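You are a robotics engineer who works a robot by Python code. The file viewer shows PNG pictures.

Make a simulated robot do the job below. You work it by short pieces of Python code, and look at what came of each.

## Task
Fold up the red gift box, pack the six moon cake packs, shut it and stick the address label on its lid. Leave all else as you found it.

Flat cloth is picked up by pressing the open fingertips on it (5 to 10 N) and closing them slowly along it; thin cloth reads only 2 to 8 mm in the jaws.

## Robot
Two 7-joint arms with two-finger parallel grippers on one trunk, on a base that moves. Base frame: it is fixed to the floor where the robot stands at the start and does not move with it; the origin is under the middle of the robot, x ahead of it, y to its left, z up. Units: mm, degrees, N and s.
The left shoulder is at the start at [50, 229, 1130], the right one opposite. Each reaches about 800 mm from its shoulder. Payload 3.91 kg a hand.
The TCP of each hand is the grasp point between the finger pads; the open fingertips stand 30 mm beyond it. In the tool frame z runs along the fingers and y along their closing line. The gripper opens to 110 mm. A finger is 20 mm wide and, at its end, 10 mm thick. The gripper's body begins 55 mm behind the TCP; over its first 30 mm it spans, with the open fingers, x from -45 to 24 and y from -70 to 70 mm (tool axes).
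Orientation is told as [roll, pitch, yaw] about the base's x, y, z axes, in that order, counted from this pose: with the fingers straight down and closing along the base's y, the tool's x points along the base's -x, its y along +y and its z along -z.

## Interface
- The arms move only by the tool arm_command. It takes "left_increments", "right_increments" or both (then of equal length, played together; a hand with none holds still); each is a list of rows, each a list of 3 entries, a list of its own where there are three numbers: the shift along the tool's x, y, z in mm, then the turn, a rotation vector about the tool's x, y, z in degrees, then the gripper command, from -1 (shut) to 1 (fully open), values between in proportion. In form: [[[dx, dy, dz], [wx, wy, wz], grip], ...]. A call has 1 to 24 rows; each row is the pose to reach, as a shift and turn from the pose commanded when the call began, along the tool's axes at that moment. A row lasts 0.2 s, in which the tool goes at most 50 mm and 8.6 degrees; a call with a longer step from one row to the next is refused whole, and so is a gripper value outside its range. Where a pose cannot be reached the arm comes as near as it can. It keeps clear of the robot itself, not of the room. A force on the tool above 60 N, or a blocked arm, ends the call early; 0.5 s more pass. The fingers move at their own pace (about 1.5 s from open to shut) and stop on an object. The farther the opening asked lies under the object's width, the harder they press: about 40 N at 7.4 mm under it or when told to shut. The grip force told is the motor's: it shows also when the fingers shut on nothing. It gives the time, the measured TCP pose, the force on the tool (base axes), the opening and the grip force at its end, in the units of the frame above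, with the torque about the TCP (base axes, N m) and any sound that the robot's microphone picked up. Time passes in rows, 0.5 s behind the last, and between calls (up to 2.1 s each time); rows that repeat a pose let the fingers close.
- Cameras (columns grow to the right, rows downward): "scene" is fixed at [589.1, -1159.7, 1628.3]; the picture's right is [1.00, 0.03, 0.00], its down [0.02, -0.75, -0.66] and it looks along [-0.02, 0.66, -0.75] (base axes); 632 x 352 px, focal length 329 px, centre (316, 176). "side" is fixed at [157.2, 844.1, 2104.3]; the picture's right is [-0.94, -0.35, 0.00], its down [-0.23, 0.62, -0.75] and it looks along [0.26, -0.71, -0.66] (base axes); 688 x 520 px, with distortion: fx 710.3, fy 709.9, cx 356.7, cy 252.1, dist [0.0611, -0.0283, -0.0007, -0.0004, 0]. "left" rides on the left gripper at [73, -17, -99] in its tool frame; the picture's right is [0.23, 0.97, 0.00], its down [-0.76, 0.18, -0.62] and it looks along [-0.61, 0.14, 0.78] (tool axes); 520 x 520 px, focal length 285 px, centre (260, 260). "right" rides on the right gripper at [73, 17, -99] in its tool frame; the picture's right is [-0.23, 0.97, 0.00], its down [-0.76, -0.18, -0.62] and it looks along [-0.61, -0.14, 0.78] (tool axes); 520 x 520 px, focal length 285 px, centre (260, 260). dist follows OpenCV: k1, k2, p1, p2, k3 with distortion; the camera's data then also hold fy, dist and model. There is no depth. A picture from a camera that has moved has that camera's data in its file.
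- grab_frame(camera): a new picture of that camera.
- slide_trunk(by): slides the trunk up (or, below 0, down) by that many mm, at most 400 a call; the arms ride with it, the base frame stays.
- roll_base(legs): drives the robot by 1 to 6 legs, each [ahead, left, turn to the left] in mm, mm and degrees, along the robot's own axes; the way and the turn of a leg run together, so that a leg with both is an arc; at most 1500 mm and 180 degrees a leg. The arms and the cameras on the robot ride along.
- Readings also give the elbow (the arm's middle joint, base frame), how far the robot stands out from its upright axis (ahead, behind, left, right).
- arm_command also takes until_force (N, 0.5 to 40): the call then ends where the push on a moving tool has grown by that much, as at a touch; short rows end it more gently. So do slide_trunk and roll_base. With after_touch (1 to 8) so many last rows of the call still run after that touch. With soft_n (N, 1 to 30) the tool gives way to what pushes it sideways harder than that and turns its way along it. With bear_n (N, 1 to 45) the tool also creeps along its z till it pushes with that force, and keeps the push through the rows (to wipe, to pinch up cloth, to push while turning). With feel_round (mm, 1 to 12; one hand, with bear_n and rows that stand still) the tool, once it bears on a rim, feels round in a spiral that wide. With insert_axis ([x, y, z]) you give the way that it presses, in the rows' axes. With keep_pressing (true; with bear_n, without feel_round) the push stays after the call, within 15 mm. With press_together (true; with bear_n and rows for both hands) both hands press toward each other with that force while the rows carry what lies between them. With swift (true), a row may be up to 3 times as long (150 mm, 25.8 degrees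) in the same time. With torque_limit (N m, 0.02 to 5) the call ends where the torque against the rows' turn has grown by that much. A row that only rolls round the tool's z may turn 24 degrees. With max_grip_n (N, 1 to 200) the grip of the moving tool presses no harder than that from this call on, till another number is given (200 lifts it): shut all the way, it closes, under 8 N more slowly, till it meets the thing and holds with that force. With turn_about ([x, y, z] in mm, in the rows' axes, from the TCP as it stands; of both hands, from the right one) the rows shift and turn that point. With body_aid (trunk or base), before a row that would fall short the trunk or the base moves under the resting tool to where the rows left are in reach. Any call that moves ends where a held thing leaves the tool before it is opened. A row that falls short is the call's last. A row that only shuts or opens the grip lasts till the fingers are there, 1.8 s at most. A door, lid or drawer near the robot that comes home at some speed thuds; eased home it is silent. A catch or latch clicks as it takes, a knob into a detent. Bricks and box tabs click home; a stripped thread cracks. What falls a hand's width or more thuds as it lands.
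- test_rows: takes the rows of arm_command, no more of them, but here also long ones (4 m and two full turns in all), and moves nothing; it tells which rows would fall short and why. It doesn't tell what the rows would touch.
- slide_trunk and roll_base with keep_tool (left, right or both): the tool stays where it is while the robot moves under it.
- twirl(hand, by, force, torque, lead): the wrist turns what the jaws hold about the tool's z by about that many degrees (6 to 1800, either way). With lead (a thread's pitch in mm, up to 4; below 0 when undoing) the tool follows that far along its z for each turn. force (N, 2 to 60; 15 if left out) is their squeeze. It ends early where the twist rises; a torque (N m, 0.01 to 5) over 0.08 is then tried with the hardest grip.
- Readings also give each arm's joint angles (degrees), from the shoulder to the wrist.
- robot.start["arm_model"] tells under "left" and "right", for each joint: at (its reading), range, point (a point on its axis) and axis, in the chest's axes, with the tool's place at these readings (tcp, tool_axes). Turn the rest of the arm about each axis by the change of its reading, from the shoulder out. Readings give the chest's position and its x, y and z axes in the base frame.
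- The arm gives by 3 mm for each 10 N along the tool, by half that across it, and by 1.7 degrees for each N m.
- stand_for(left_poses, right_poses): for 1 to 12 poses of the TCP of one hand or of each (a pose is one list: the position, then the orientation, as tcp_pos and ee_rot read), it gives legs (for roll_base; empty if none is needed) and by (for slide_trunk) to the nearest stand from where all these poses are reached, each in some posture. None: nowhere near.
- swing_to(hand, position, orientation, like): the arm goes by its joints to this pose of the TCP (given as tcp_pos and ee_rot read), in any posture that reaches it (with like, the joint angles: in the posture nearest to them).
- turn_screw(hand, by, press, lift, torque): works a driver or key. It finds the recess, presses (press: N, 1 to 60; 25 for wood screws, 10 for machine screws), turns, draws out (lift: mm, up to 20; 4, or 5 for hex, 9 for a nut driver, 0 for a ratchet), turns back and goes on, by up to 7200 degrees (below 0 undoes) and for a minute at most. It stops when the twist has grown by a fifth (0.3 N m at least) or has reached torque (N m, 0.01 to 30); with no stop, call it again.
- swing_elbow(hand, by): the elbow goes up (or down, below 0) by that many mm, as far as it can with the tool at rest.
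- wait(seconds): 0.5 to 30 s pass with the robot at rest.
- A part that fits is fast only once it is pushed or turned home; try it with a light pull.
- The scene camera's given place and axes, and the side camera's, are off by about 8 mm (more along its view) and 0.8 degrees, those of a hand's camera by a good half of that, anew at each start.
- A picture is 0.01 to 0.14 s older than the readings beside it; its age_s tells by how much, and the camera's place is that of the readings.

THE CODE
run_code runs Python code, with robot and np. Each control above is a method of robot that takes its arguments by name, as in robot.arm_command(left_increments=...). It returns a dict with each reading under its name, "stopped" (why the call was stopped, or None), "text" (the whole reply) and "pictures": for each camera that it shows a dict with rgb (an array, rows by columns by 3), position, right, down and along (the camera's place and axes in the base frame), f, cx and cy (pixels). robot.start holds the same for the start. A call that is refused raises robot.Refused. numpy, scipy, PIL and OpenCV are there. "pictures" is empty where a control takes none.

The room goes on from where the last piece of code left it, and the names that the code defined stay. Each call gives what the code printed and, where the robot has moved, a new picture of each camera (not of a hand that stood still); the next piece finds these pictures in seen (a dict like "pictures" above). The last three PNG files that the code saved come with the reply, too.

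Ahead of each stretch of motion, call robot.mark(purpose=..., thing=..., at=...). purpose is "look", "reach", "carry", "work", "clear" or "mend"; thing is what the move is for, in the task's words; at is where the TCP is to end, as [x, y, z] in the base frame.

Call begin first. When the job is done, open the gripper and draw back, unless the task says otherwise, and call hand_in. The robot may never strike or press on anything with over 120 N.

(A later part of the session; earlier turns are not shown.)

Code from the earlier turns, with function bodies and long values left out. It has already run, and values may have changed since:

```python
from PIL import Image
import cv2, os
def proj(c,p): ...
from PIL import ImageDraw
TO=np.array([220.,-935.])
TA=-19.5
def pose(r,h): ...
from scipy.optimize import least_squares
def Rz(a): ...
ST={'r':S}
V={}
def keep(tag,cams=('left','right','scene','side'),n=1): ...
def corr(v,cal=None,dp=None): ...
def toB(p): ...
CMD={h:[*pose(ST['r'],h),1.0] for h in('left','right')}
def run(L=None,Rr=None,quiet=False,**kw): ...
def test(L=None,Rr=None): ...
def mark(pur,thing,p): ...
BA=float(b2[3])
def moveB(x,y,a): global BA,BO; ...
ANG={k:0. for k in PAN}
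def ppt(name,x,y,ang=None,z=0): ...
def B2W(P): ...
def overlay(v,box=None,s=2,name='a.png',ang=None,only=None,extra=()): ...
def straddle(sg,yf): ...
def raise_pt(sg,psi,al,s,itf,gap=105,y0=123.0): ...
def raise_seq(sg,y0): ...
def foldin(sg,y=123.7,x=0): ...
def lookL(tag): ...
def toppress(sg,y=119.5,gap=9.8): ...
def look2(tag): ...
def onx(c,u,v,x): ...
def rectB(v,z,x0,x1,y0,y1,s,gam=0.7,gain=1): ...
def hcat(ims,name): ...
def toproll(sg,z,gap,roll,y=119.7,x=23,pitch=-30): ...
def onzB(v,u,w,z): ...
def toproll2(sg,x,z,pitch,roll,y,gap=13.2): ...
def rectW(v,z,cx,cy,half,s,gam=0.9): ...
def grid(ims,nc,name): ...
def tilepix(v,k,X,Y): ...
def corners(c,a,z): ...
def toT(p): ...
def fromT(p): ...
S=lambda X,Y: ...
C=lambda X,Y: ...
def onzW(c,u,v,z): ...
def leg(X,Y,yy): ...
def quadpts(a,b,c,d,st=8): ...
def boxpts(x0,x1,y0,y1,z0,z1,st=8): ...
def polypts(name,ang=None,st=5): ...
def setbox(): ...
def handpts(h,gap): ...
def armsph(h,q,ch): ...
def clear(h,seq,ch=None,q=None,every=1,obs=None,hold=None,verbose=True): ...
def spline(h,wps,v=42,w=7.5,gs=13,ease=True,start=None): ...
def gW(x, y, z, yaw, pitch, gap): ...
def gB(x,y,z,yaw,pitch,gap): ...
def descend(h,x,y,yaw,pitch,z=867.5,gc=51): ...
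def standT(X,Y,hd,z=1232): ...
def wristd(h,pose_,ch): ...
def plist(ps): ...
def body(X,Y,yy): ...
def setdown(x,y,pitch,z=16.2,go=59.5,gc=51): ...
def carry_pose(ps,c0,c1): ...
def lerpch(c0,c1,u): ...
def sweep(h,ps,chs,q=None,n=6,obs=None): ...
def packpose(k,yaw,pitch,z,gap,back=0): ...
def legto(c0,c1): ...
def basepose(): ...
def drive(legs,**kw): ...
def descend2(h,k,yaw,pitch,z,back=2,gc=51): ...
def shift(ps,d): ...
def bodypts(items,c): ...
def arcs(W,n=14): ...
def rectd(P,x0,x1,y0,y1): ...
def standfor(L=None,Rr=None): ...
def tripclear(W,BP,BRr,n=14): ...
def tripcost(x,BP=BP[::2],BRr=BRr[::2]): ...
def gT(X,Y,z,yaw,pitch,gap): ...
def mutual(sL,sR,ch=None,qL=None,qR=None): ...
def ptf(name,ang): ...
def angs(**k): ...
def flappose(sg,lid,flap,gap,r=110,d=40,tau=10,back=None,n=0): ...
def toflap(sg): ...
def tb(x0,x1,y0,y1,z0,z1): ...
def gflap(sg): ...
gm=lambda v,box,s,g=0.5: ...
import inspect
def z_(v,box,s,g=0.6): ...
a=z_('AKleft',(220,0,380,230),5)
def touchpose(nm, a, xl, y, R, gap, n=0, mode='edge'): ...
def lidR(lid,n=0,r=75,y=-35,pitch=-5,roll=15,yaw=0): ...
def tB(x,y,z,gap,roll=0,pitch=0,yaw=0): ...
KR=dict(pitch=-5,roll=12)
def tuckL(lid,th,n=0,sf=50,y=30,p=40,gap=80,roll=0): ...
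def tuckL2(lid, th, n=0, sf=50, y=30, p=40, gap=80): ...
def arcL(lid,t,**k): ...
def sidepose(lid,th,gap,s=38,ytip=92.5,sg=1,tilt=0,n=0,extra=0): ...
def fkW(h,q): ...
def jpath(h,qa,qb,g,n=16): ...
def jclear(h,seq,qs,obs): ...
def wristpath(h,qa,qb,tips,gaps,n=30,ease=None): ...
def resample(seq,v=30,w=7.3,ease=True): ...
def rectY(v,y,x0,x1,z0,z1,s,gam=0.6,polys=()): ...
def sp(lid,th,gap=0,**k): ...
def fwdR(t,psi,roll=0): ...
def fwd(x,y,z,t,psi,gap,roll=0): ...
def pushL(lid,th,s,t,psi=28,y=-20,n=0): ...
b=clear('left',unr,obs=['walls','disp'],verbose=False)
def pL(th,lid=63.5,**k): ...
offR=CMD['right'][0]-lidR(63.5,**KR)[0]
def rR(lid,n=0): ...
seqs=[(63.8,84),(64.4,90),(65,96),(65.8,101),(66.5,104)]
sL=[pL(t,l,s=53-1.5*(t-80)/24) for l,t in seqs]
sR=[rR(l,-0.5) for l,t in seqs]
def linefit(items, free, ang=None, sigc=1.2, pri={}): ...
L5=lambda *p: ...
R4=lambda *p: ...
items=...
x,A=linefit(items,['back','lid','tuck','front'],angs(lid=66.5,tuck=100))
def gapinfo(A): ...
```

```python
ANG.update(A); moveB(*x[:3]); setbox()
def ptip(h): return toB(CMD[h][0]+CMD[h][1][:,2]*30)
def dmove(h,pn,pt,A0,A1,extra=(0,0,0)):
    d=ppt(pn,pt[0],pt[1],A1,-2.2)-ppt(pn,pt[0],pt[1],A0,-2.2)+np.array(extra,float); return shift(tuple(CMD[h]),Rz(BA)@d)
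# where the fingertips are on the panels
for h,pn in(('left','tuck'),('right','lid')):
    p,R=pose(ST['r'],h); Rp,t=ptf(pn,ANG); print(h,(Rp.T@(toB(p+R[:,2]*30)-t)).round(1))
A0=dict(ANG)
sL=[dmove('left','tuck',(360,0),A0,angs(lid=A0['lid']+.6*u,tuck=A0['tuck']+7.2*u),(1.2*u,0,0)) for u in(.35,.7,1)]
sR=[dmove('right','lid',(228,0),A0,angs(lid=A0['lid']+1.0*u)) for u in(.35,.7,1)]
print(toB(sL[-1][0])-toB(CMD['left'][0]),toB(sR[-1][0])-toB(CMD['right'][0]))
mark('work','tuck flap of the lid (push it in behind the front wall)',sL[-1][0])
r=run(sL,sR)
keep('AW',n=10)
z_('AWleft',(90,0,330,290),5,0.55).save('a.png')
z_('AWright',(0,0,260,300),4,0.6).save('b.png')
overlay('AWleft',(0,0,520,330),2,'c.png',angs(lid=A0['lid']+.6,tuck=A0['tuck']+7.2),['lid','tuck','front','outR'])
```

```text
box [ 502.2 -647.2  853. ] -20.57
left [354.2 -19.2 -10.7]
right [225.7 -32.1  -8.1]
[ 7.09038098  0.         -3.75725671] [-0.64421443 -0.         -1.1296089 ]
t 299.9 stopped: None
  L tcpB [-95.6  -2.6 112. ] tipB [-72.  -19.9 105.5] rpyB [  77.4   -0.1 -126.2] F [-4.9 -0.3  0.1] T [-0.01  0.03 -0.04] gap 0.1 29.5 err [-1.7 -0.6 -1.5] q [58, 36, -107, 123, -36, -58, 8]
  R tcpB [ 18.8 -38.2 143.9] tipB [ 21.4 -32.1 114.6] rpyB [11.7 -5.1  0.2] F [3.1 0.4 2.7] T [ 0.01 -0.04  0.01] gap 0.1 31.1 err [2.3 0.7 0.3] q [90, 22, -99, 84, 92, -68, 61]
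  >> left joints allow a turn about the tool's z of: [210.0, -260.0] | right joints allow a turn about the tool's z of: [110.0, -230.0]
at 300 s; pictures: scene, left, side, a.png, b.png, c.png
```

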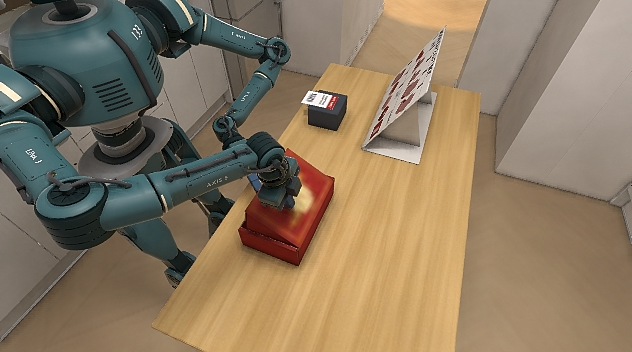

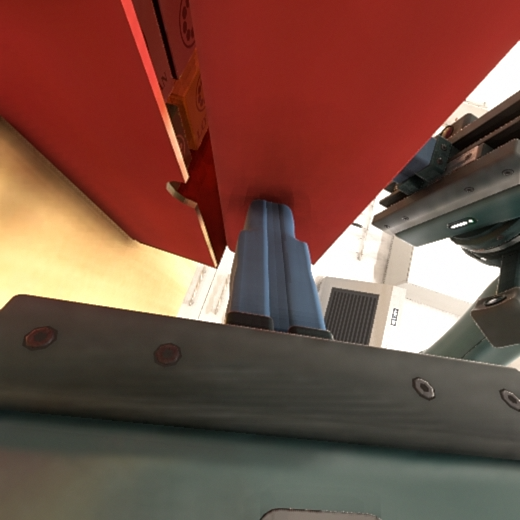

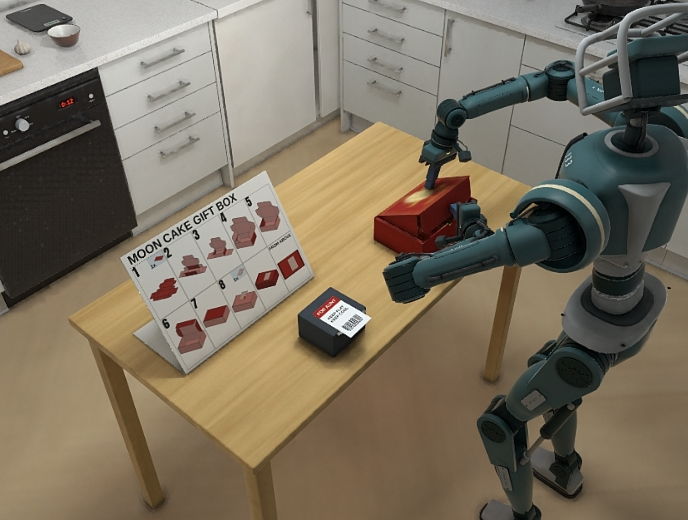

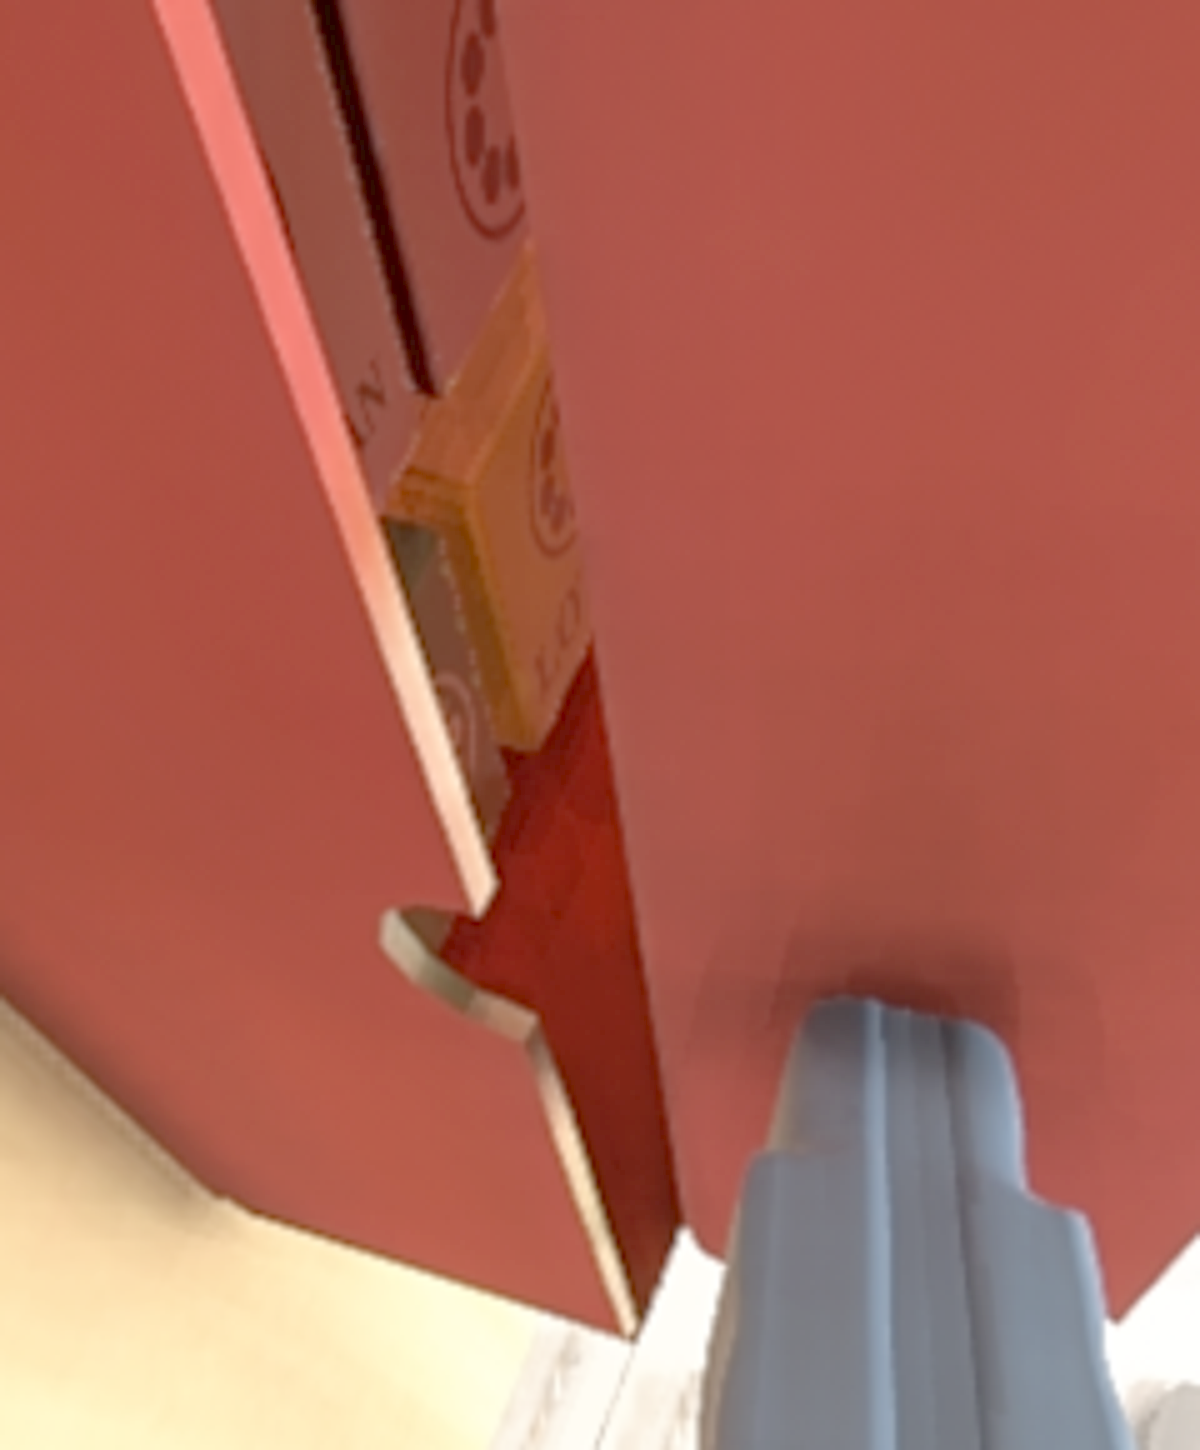

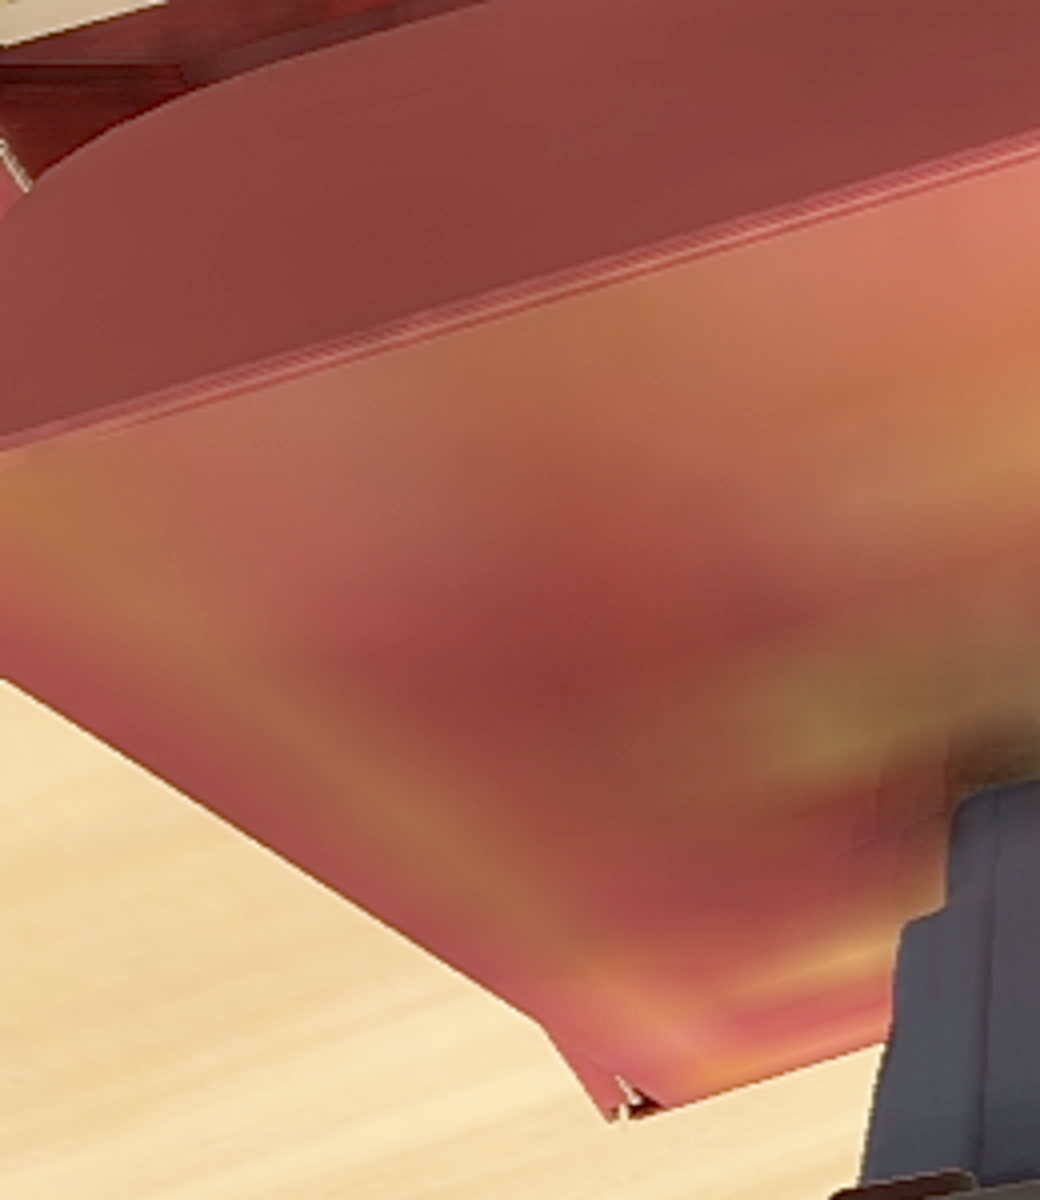

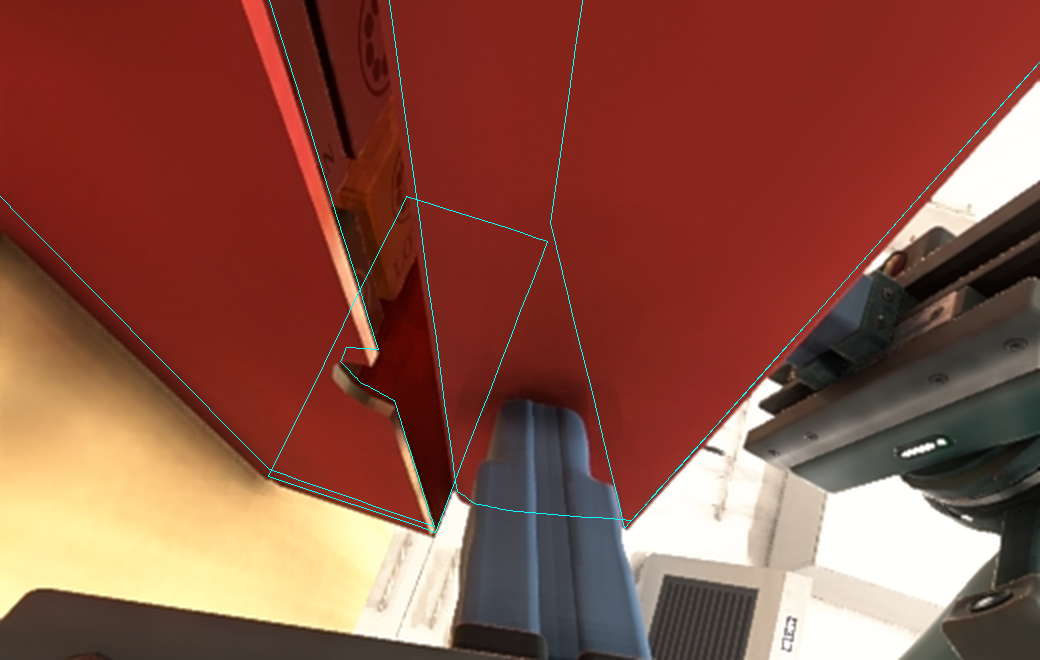

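```python
ANG.update(lid=A0['lid']+.8,tuck=A0['tuck']+7.5); A0=dict(ANG); gapinfo(A0)
dl=[1.2,3,5,6.8,8.6,10.5,12.5]
sR=[dmove('right','lid',(228,0),A0,angs(lid=A0['lid']+d)) for d in dl]
sL=[dmove('left','tuck',(360,0),A0,angs(lid=A0['lid']+d*0.96)) for d in dl[:4]]
sL+=[shift(sL[3],Rz(BA)@np.array(v,float)) for v in((-7,2,0),(-17,8,4),(-28,18,10))]
print([toB(p[0]+p[1][:,2]*30).round(0).tolist() for p in sL]); mutual(sL,sR)
print(clear('left',sL,obs=['walls'],verbose=False)[0]); t=test(sL,sR); assert 'every row' in t['text']
mark('work','lid of the gift box (tuck flap down inside the front wall)',sR[-1][0])
r=run(sL,sR,until_force=7)
keep('AX',n=6)
z_('AXleft',(0,0,520,330),2,0.6).save('a.png'); z_('AXright',(0,0,520,330),2,0.6).save('b.png')
```

```text
hinge [81.3  0.  74.3] crease [-54.4   0.  148.2] tip [-71.9   0.   81.4] wall [-77.8  20.   72.6] margin 5.8 phi 28.550137430137525
[[-71.0, -19.0, 104.0], [-71.0, -19.0, 100.0], [-72.0, -19.0, 95.0], [-72.0, -19.0, 90.0], [-79.0, -17.0, 90.0], [-89.0, -11.0, 94.0], [-100.0, -1.0, 100.0]]
mutual [72, 71, 71, 70, 77, 84, 94]
{'walls': (8, 4), 'walls_arm': (88, 2), 'table': (45, 4), 'table_arm': (79, 3)}
every row is in reach
t 302.6 stopped: None
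  L tcpB [-123.7   17.1  106.2] tipB [-100.    -0.2   99.7] rpyB [  77.4    0.  -126. ] F [ 0.3  0.6 -0.3] T [ 0.02  0.01 -0.01] gap 0.1 30.0 err [-0.1  1.  -0.2] q [55, 40, -109, 127, -41, -60, 9]
  R tcpB [ 11.2 -39.1 129.6] tipB [ 13.7 -33.  100.3] rpyB [11.7 -4.9  0.1] F [0.2 0.2 4.4] T [ 0.02 -0.05  0.01] gap 0.1 31.0 err [ 1.2 -0.2  0.9] q [88, 22, -100, 85, 90, -67, 62]
  >> left joints allow a turn about the tool's z of: [210.0, -260.0] | right joints allow a turn about the tool's z of: [110.0, -230.0]
at 303 s; pictures: scene, right, left, side, a.png, b.png
```

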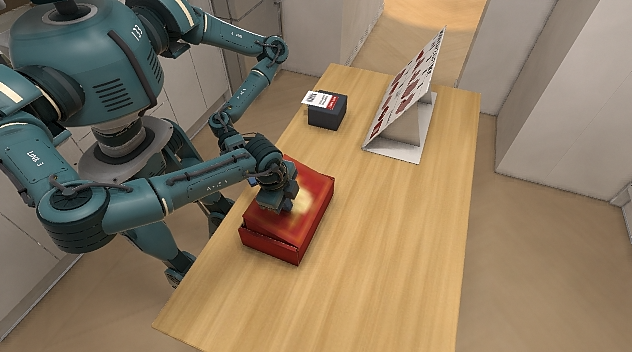

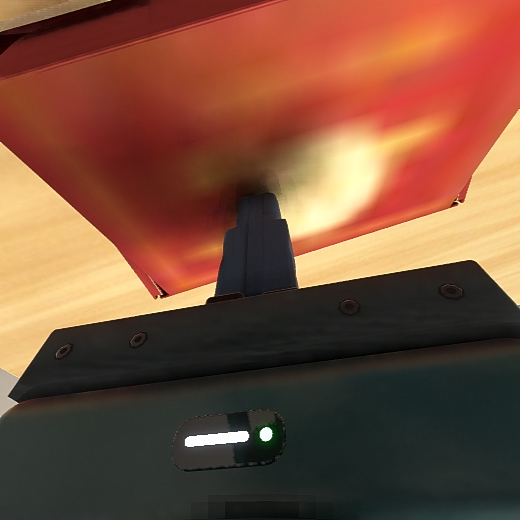

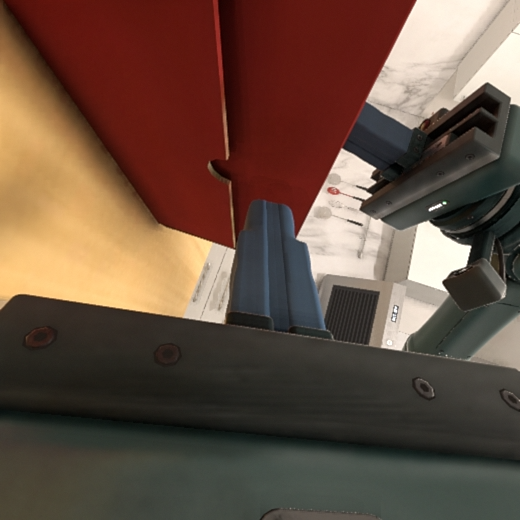

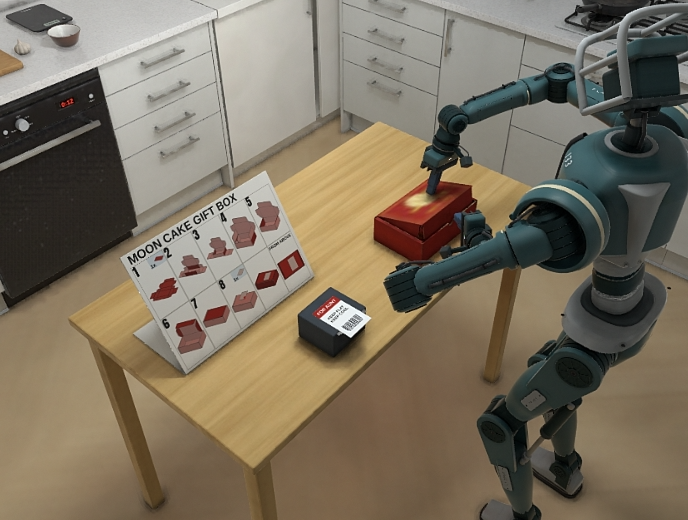

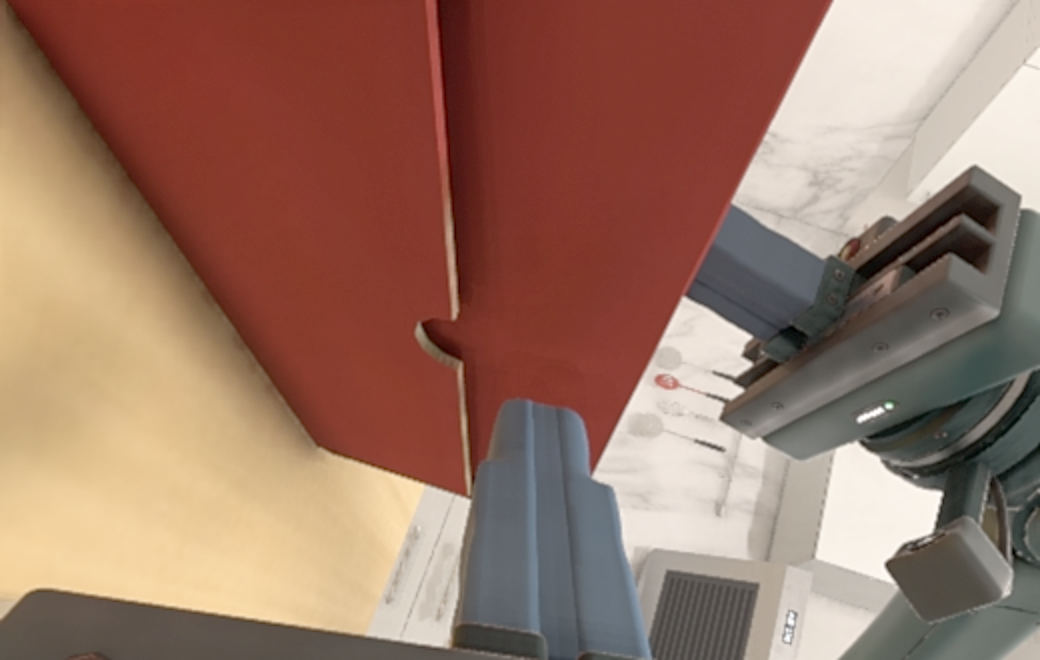

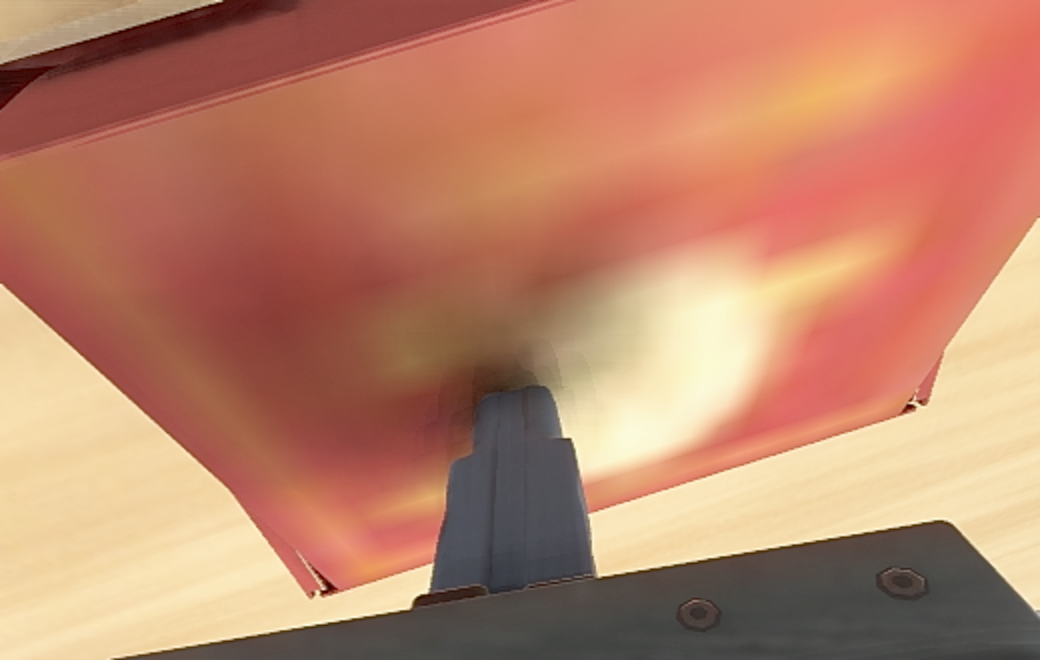

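```python
ANG.update(lid=A0['lid']+12.2,tuck=97); A0=dict(ANG); print(180-A0['back']-A0['lid'])
dl=[3,7,11,14,16,17.5,19,20.5,22,23.5]
sR=[dmove('right','lid',(230,0),A0,angs(lid=A0['lid']+d)) for d in dl]
print([toB(p[0]+p[1][:,2]*30).round(0).tolist() for p in sR]); mutual([CMD['left']],sR)
mark('work','lid of the gift box (press it home)',sR[-3][0])
r=run(None,sR,until_force=11)
keep('AY',n=6)
z_('AYleft',(0,0,520,330),2,0.6).save('a.png'); z_('AYright',(0,0,520,330),2,0.6).save('b.png'); z_('AYscene',(215,160,355,280),7,0.7).save('c.png')
```

```text
16.350137430137522
[[12.0, -33.0, 96.0], [10.0, -33.0, 90.0], [10.0, -33.0, 85.0], [9.0, -33.0, 81.0], [9.0, -33.0, 78.0], [9.0, -33.0, 76.0], [9.0, -33.0, 74.0], [9.0, -33.0, 72.0], [9.0, -33.0, 70.0], [10.0, -33.0, 68.0]]
mutual [92, 90, 88, 84, 82, 80, 79, 77, 75, 73]
t 304.9 stopped: None
  L tcpB [-124.1   16.8  106.6] tipB [-100.5   -0.4  100.1] rpyB [  77.5    0.  -126. ] F [-0.1  0.4 -0.4] T [-0.02 -0.01 -0.01] gap 0.1 29.5 err [-0.5  0.8  0.2] q [55, 40, -109, 126, -41, -60, 9]
  R tcpB [  7.7 -39.7 102.1] tipB [ 10.2 -33.5  72.8] rpyB [11.8 -5.   0.2] F [ 0.  -0.1 11.6] T [ 0.01  0.08 -0.03] gap 0.1 31.0 err [ 0.6 -0.8  4.4] q [85, 22, -100, 85, 88, -65, 62]
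  >> right joints allow a turn about the tool's z of: [110.0, -230.0]
at 305 s; pictures: scene, right, side, a.png, b.png, c.png
```

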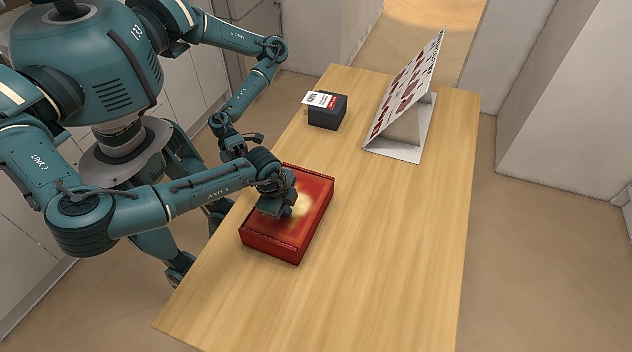

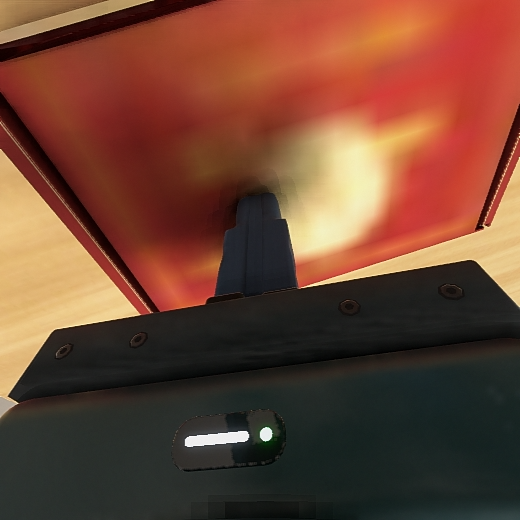

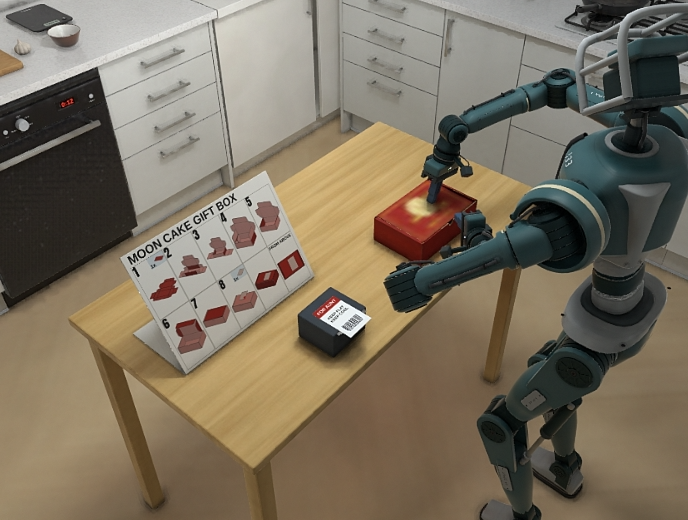

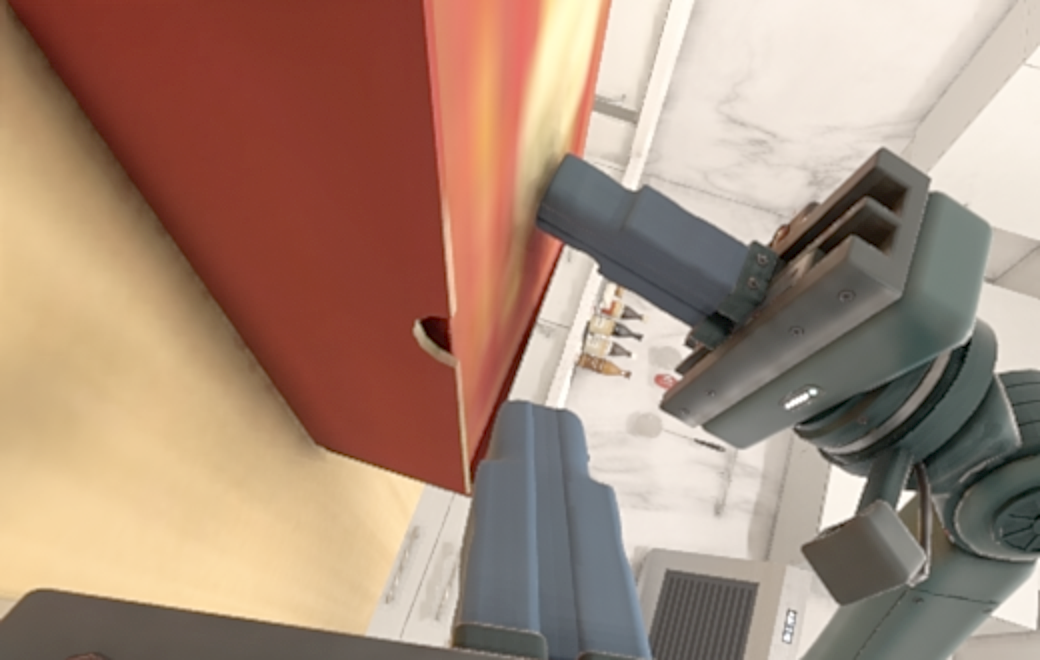

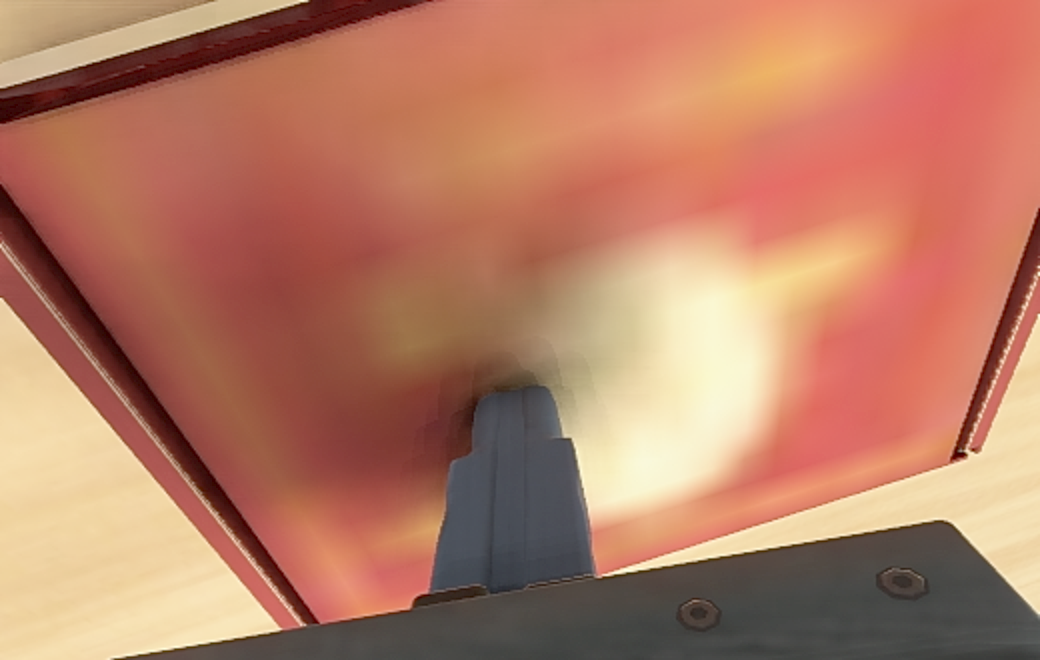

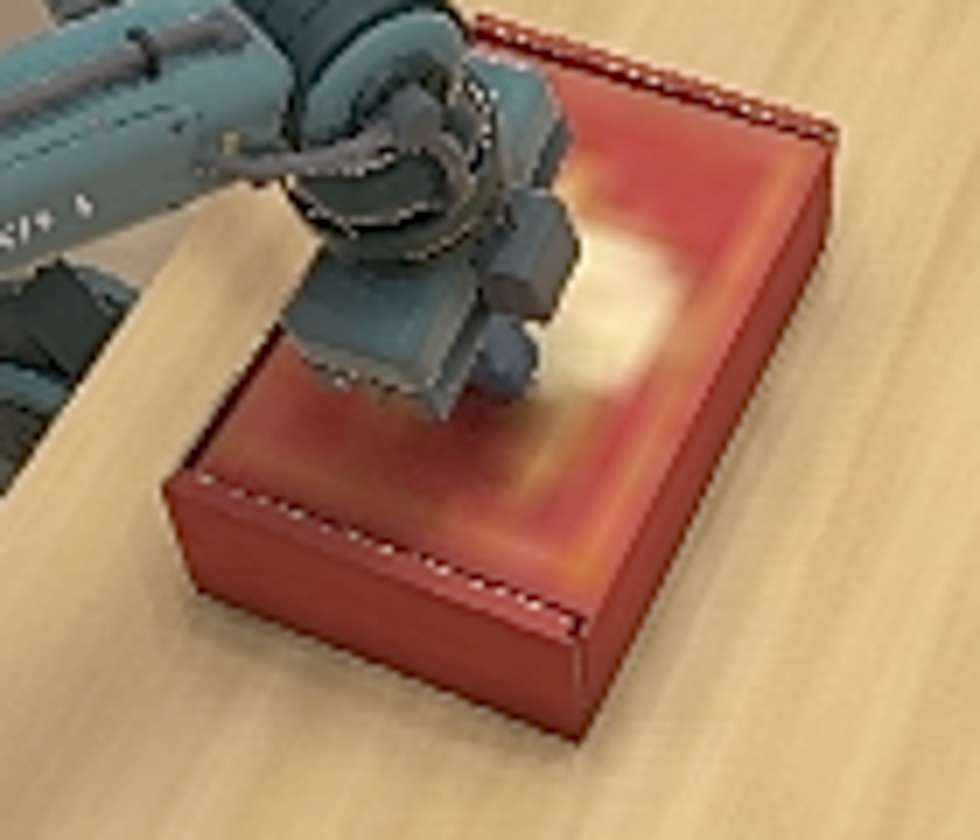

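```python
print([k for k in V if k.endswith('left')])
# card face: from bottom edge (X_T 272, z 851) to top edge (421, 1113)
def rectCard(v,y0,y1,t0,t1,s,gam=1):
    c=corr(V[v]); ys=np.arange(y1,y0,-1/s); ts=np.arange(t1,t0,-1/s); Tt,Y=np.meshgrid(ts,ys,indexing='ij')
    e=np.array([149,262.])/np.hypot(149,262); XT=272+e[0]*Tt; Z=851+e[1]*Tt
    P=np.stack([XT,Y,Z],-1).reshape(-1,3); W=P@Rz(TA).T+[TO[0],TO[1],0]
    uv=proj(c,W).reshape(Y.shape+(2,)).astype(np.float32)-.5
    im=cv2.remap(c['rgb'],uv[...,0],uv[...,1],cv2.INTER_CUBIC); im=Image.fromarray(((im/255)**gam*255).astype(np.uint8)); ImageDraw.Draw(im).text((4,4),v,fill=(0,0,255)); return im
print(TO,TA)
grid([rectCard(v,690,890,0,140,4) for v in('Wleft','ACleft','ADleft','AKleft','AAside','APleft')],2,'a.png')
rectCard('AYside',690,1130,0,310,3.5).save('b.png')
```

```text
['sleft', 'aleft', 'bleft', 'cleft', 'dleft', 'fleft', 'gleft', 'hleft', 'ileft', 'kleft', 'lleft', 'mleft', 'nleft', 'oleft', 'pleft', 'rleft', 'uleft', 'xleft', 'Aleft', 'Bleft', 'Cleft', 'Dleft', 'Eleft', 'Fleft', 'Gleft', 'Hleft', 'Ileft', 'Kleft', 'Lleft', 'Mleft', 'Nleft', 'Oleft', 'Pleft', 'Qleft', 'R0left', 'R1left', 'R2left', 'R3left', 'R4left', 'R5left', 'R6left', 'R7left', 'R8left', 'Vleft', 'Wleft', 'Xleft', 'Yleft', 'AAleft', 'ABleft', 'ACleft', 'ADleft', 'AFleft', 'AGleft', 'AHleft', 'AIleft', 'AJleft', 'AKleft', 'ALleft', 'AMleft', 'ANleft', 'AOleft', 'APleft', 'AQleft', 'ARleft', 'ASleft', 'ATleft', 'AUleft', 'AVleft', 'AWleft', 'AXleft', 'AYleft']
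[ 220. -935.] -19.5
at 305 s; pictures: a.png, b.png
```

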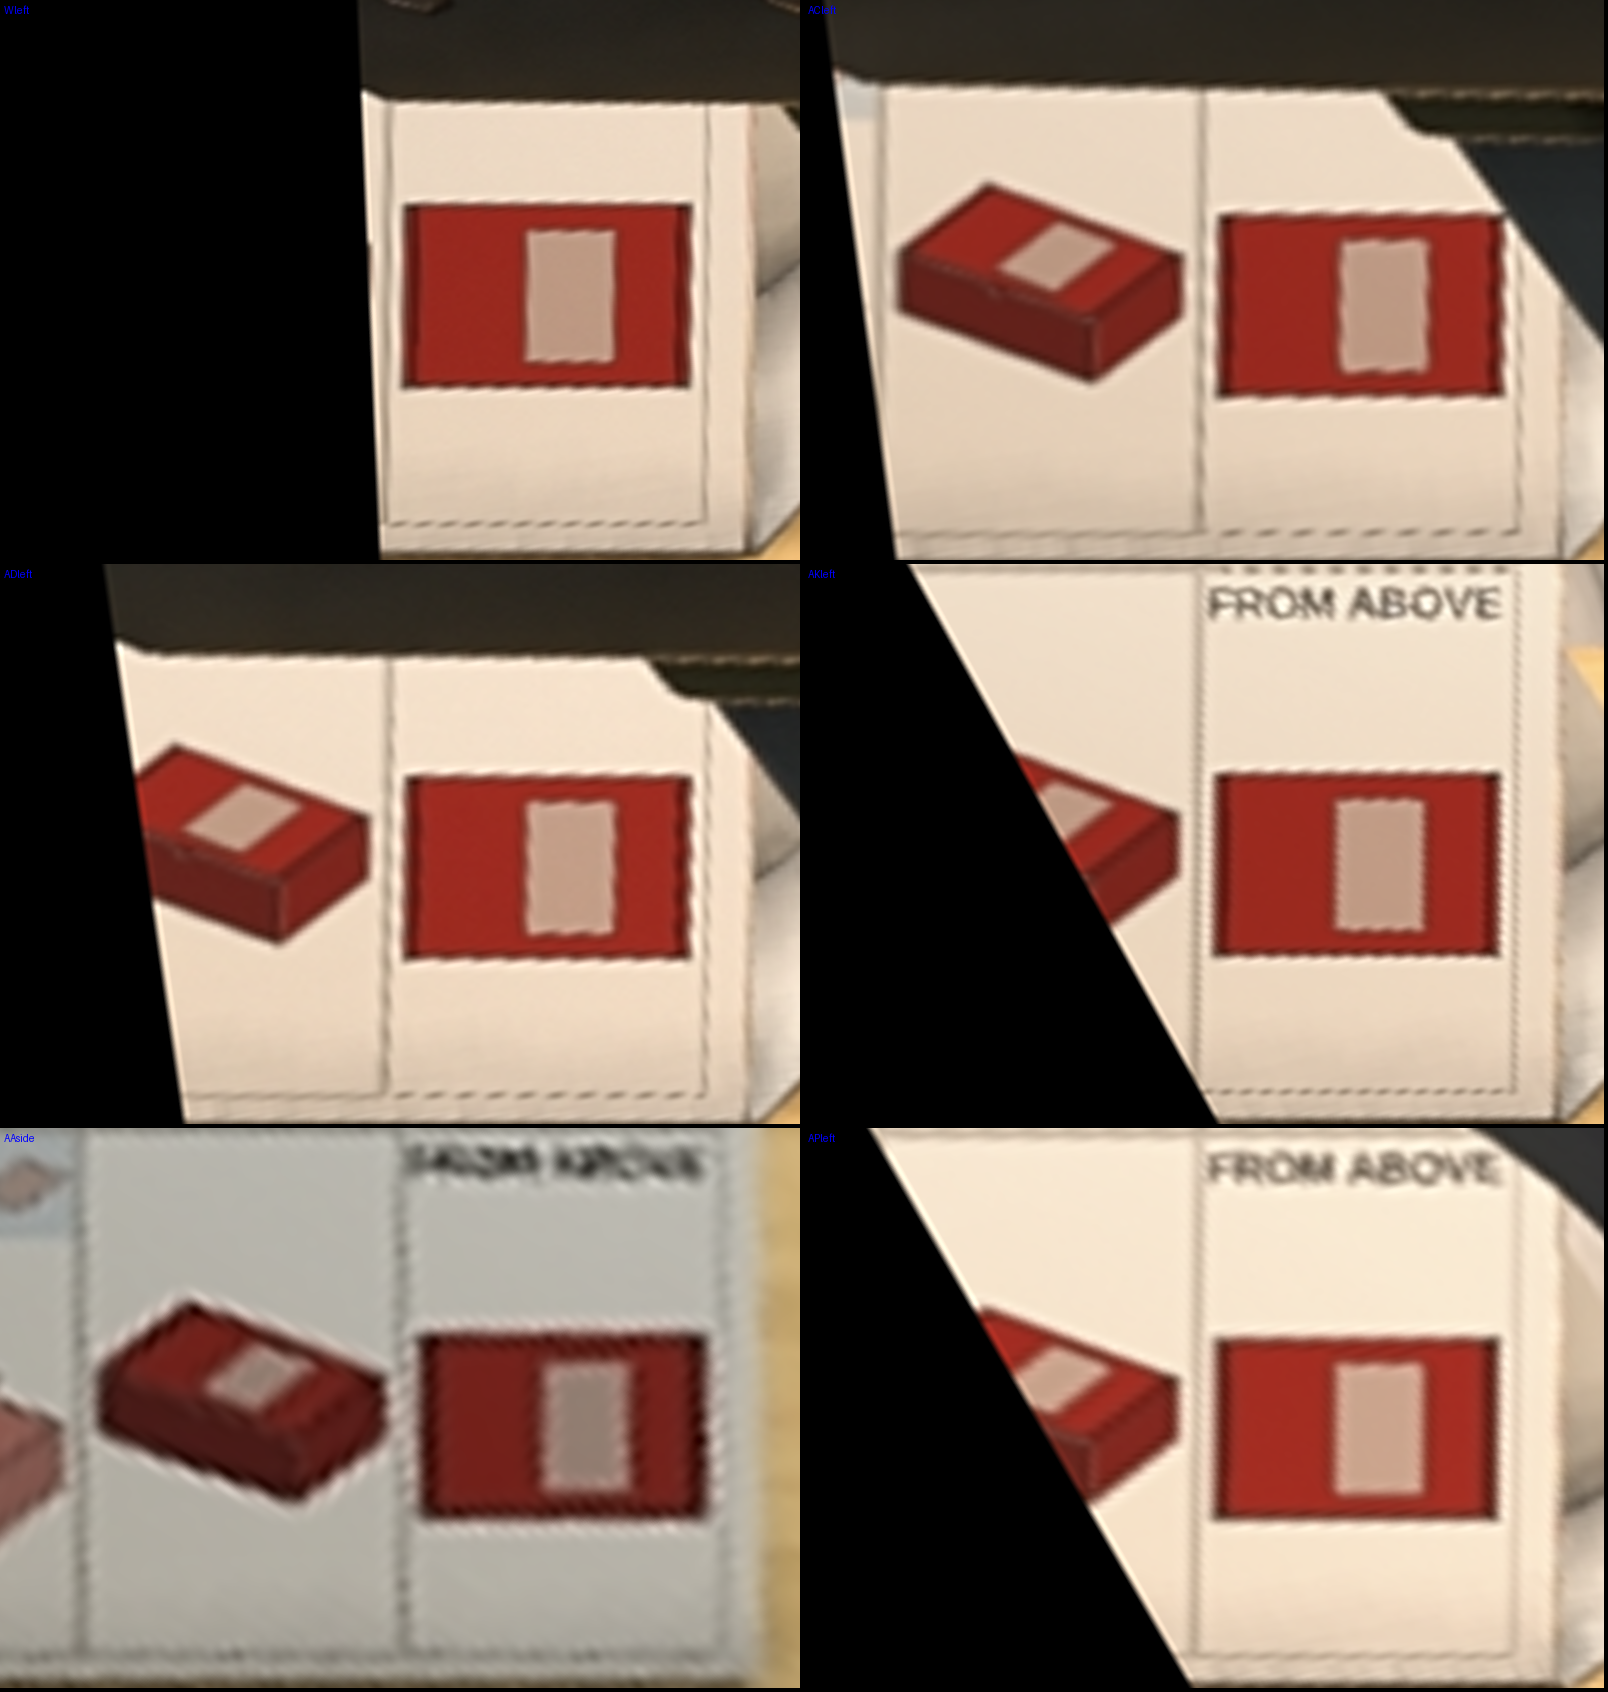

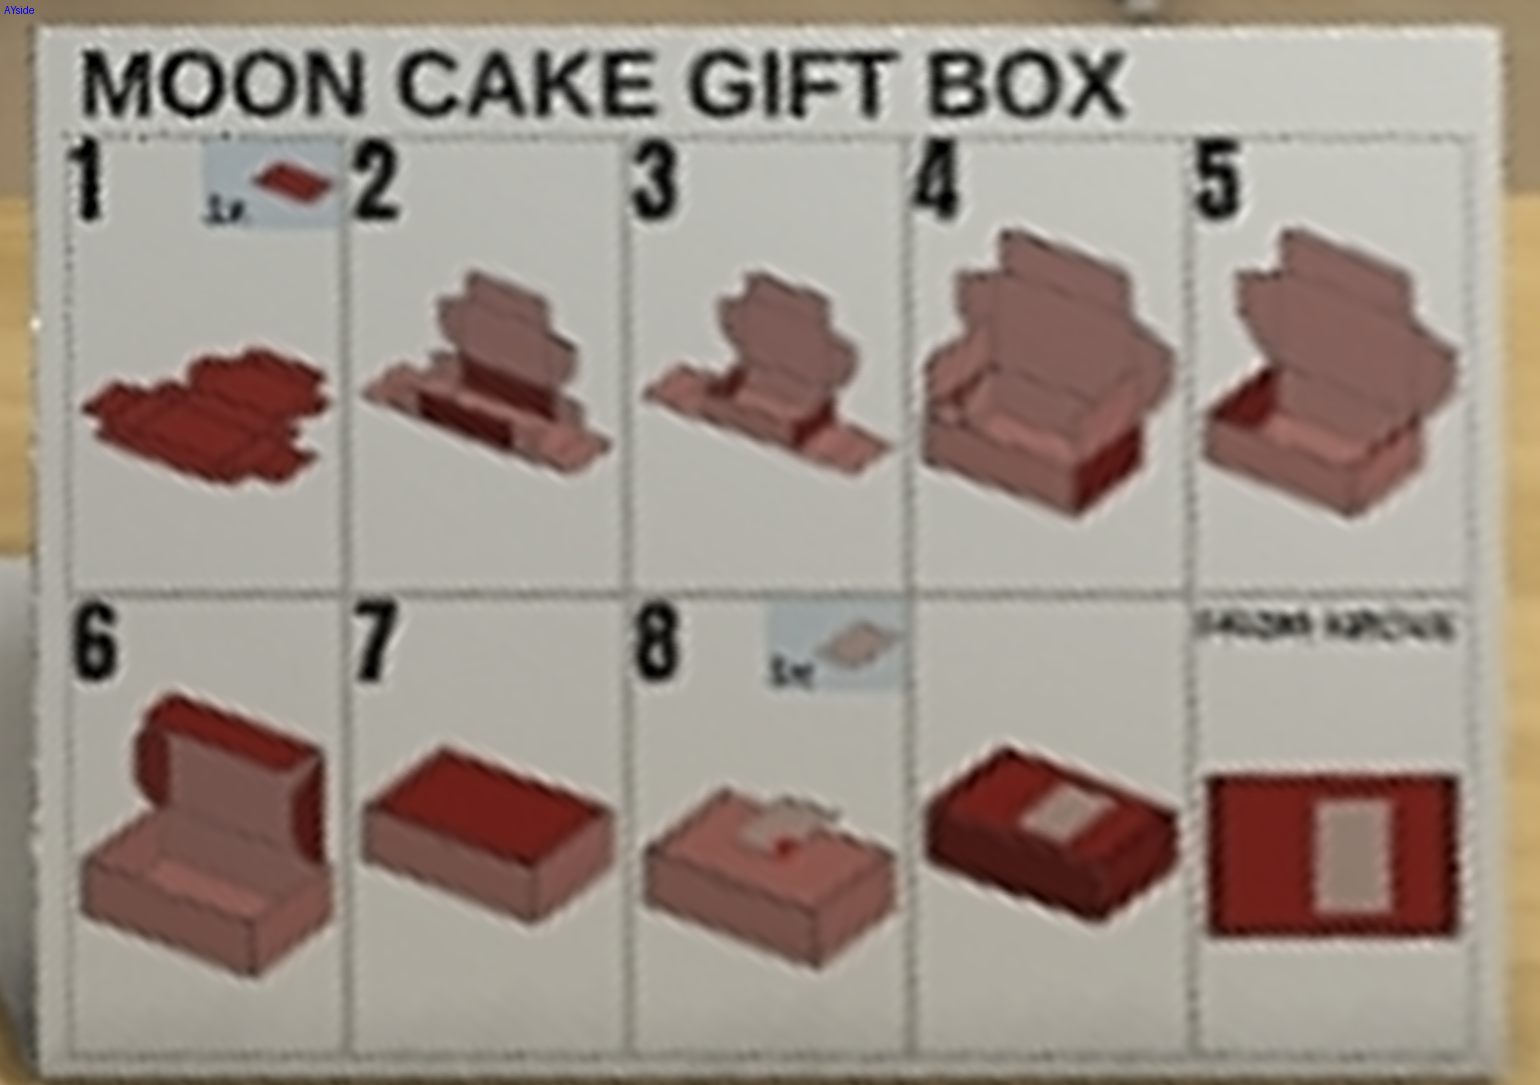

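```python
LC=np.array([*fromT(80,811)[:2],923.]) if len(np.atleast_1d(fromT(80,811)))>=2 else None
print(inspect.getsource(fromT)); print(LC,toB(LC))
cands=[]
for k,v in V.items():
    c=corr(v); d=LC-c['position']
    if d@c['along']>50:
        uv=proj(c,LC)[0]; H,W=v['rgb'].shape[:2]
        if 20<uv[0]<W-20 and 20<uv[1]<(H-20 if 'tool' not in v else 300) and 'tool' in v: cands.append((round(float(np.linalg.norm(d))),k,uv.round().tolist()))
print(sorted(cands))
keep('AY',('side','scene'),n=12)
a=z_('AYside',(290,278,380,365),9,0.6); b=z_('AYscene',(295,82,355,135),14,0.6)
grid([a,b],2,'a.png')
```

```text
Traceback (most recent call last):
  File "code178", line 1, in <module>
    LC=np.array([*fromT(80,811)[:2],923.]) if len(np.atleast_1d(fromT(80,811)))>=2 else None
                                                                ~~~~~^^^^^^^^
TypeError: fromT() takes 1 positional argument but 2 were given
at 305 s; pictures: none, as the robot has not moved
```

```python
def TW(x,y,z): return Rz(TA)@np.array([x,y,0.])+np.array([TO[0],TO[1],z])
LC=TW(80,811,923); print(LC,toB(LC))
cands=[]
for k,v in V.items():
    c=corr(v); d=LC-c['position']
    if d@c['along']>50 and 'tool' in v:
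        uv=proj(c,LC)[0]
        if 10<uv[0]<510 and 10<uv[1]<310: cands.append((round(float(np.linalg.norm(d))),k,uv.round().tolist()))
print(sorted(cands))
keep('AY',('side','scene'),n=12)
a=z_('AYside',(290,278,380,365),9,0.6); b=z_('AYscene',(295,82,355,135),14,0.6)
grid([a,b],2,'a.png')
```

```text
[ 566.12868213 -197.22229946  923.        ] [-98.31146983 443.77537957  70.        ]
[(376, 'sleft', [128.0, 240.0]), (501, 'sright', [487.0, 291.0])]
at 305 s; pictures: a.png
```

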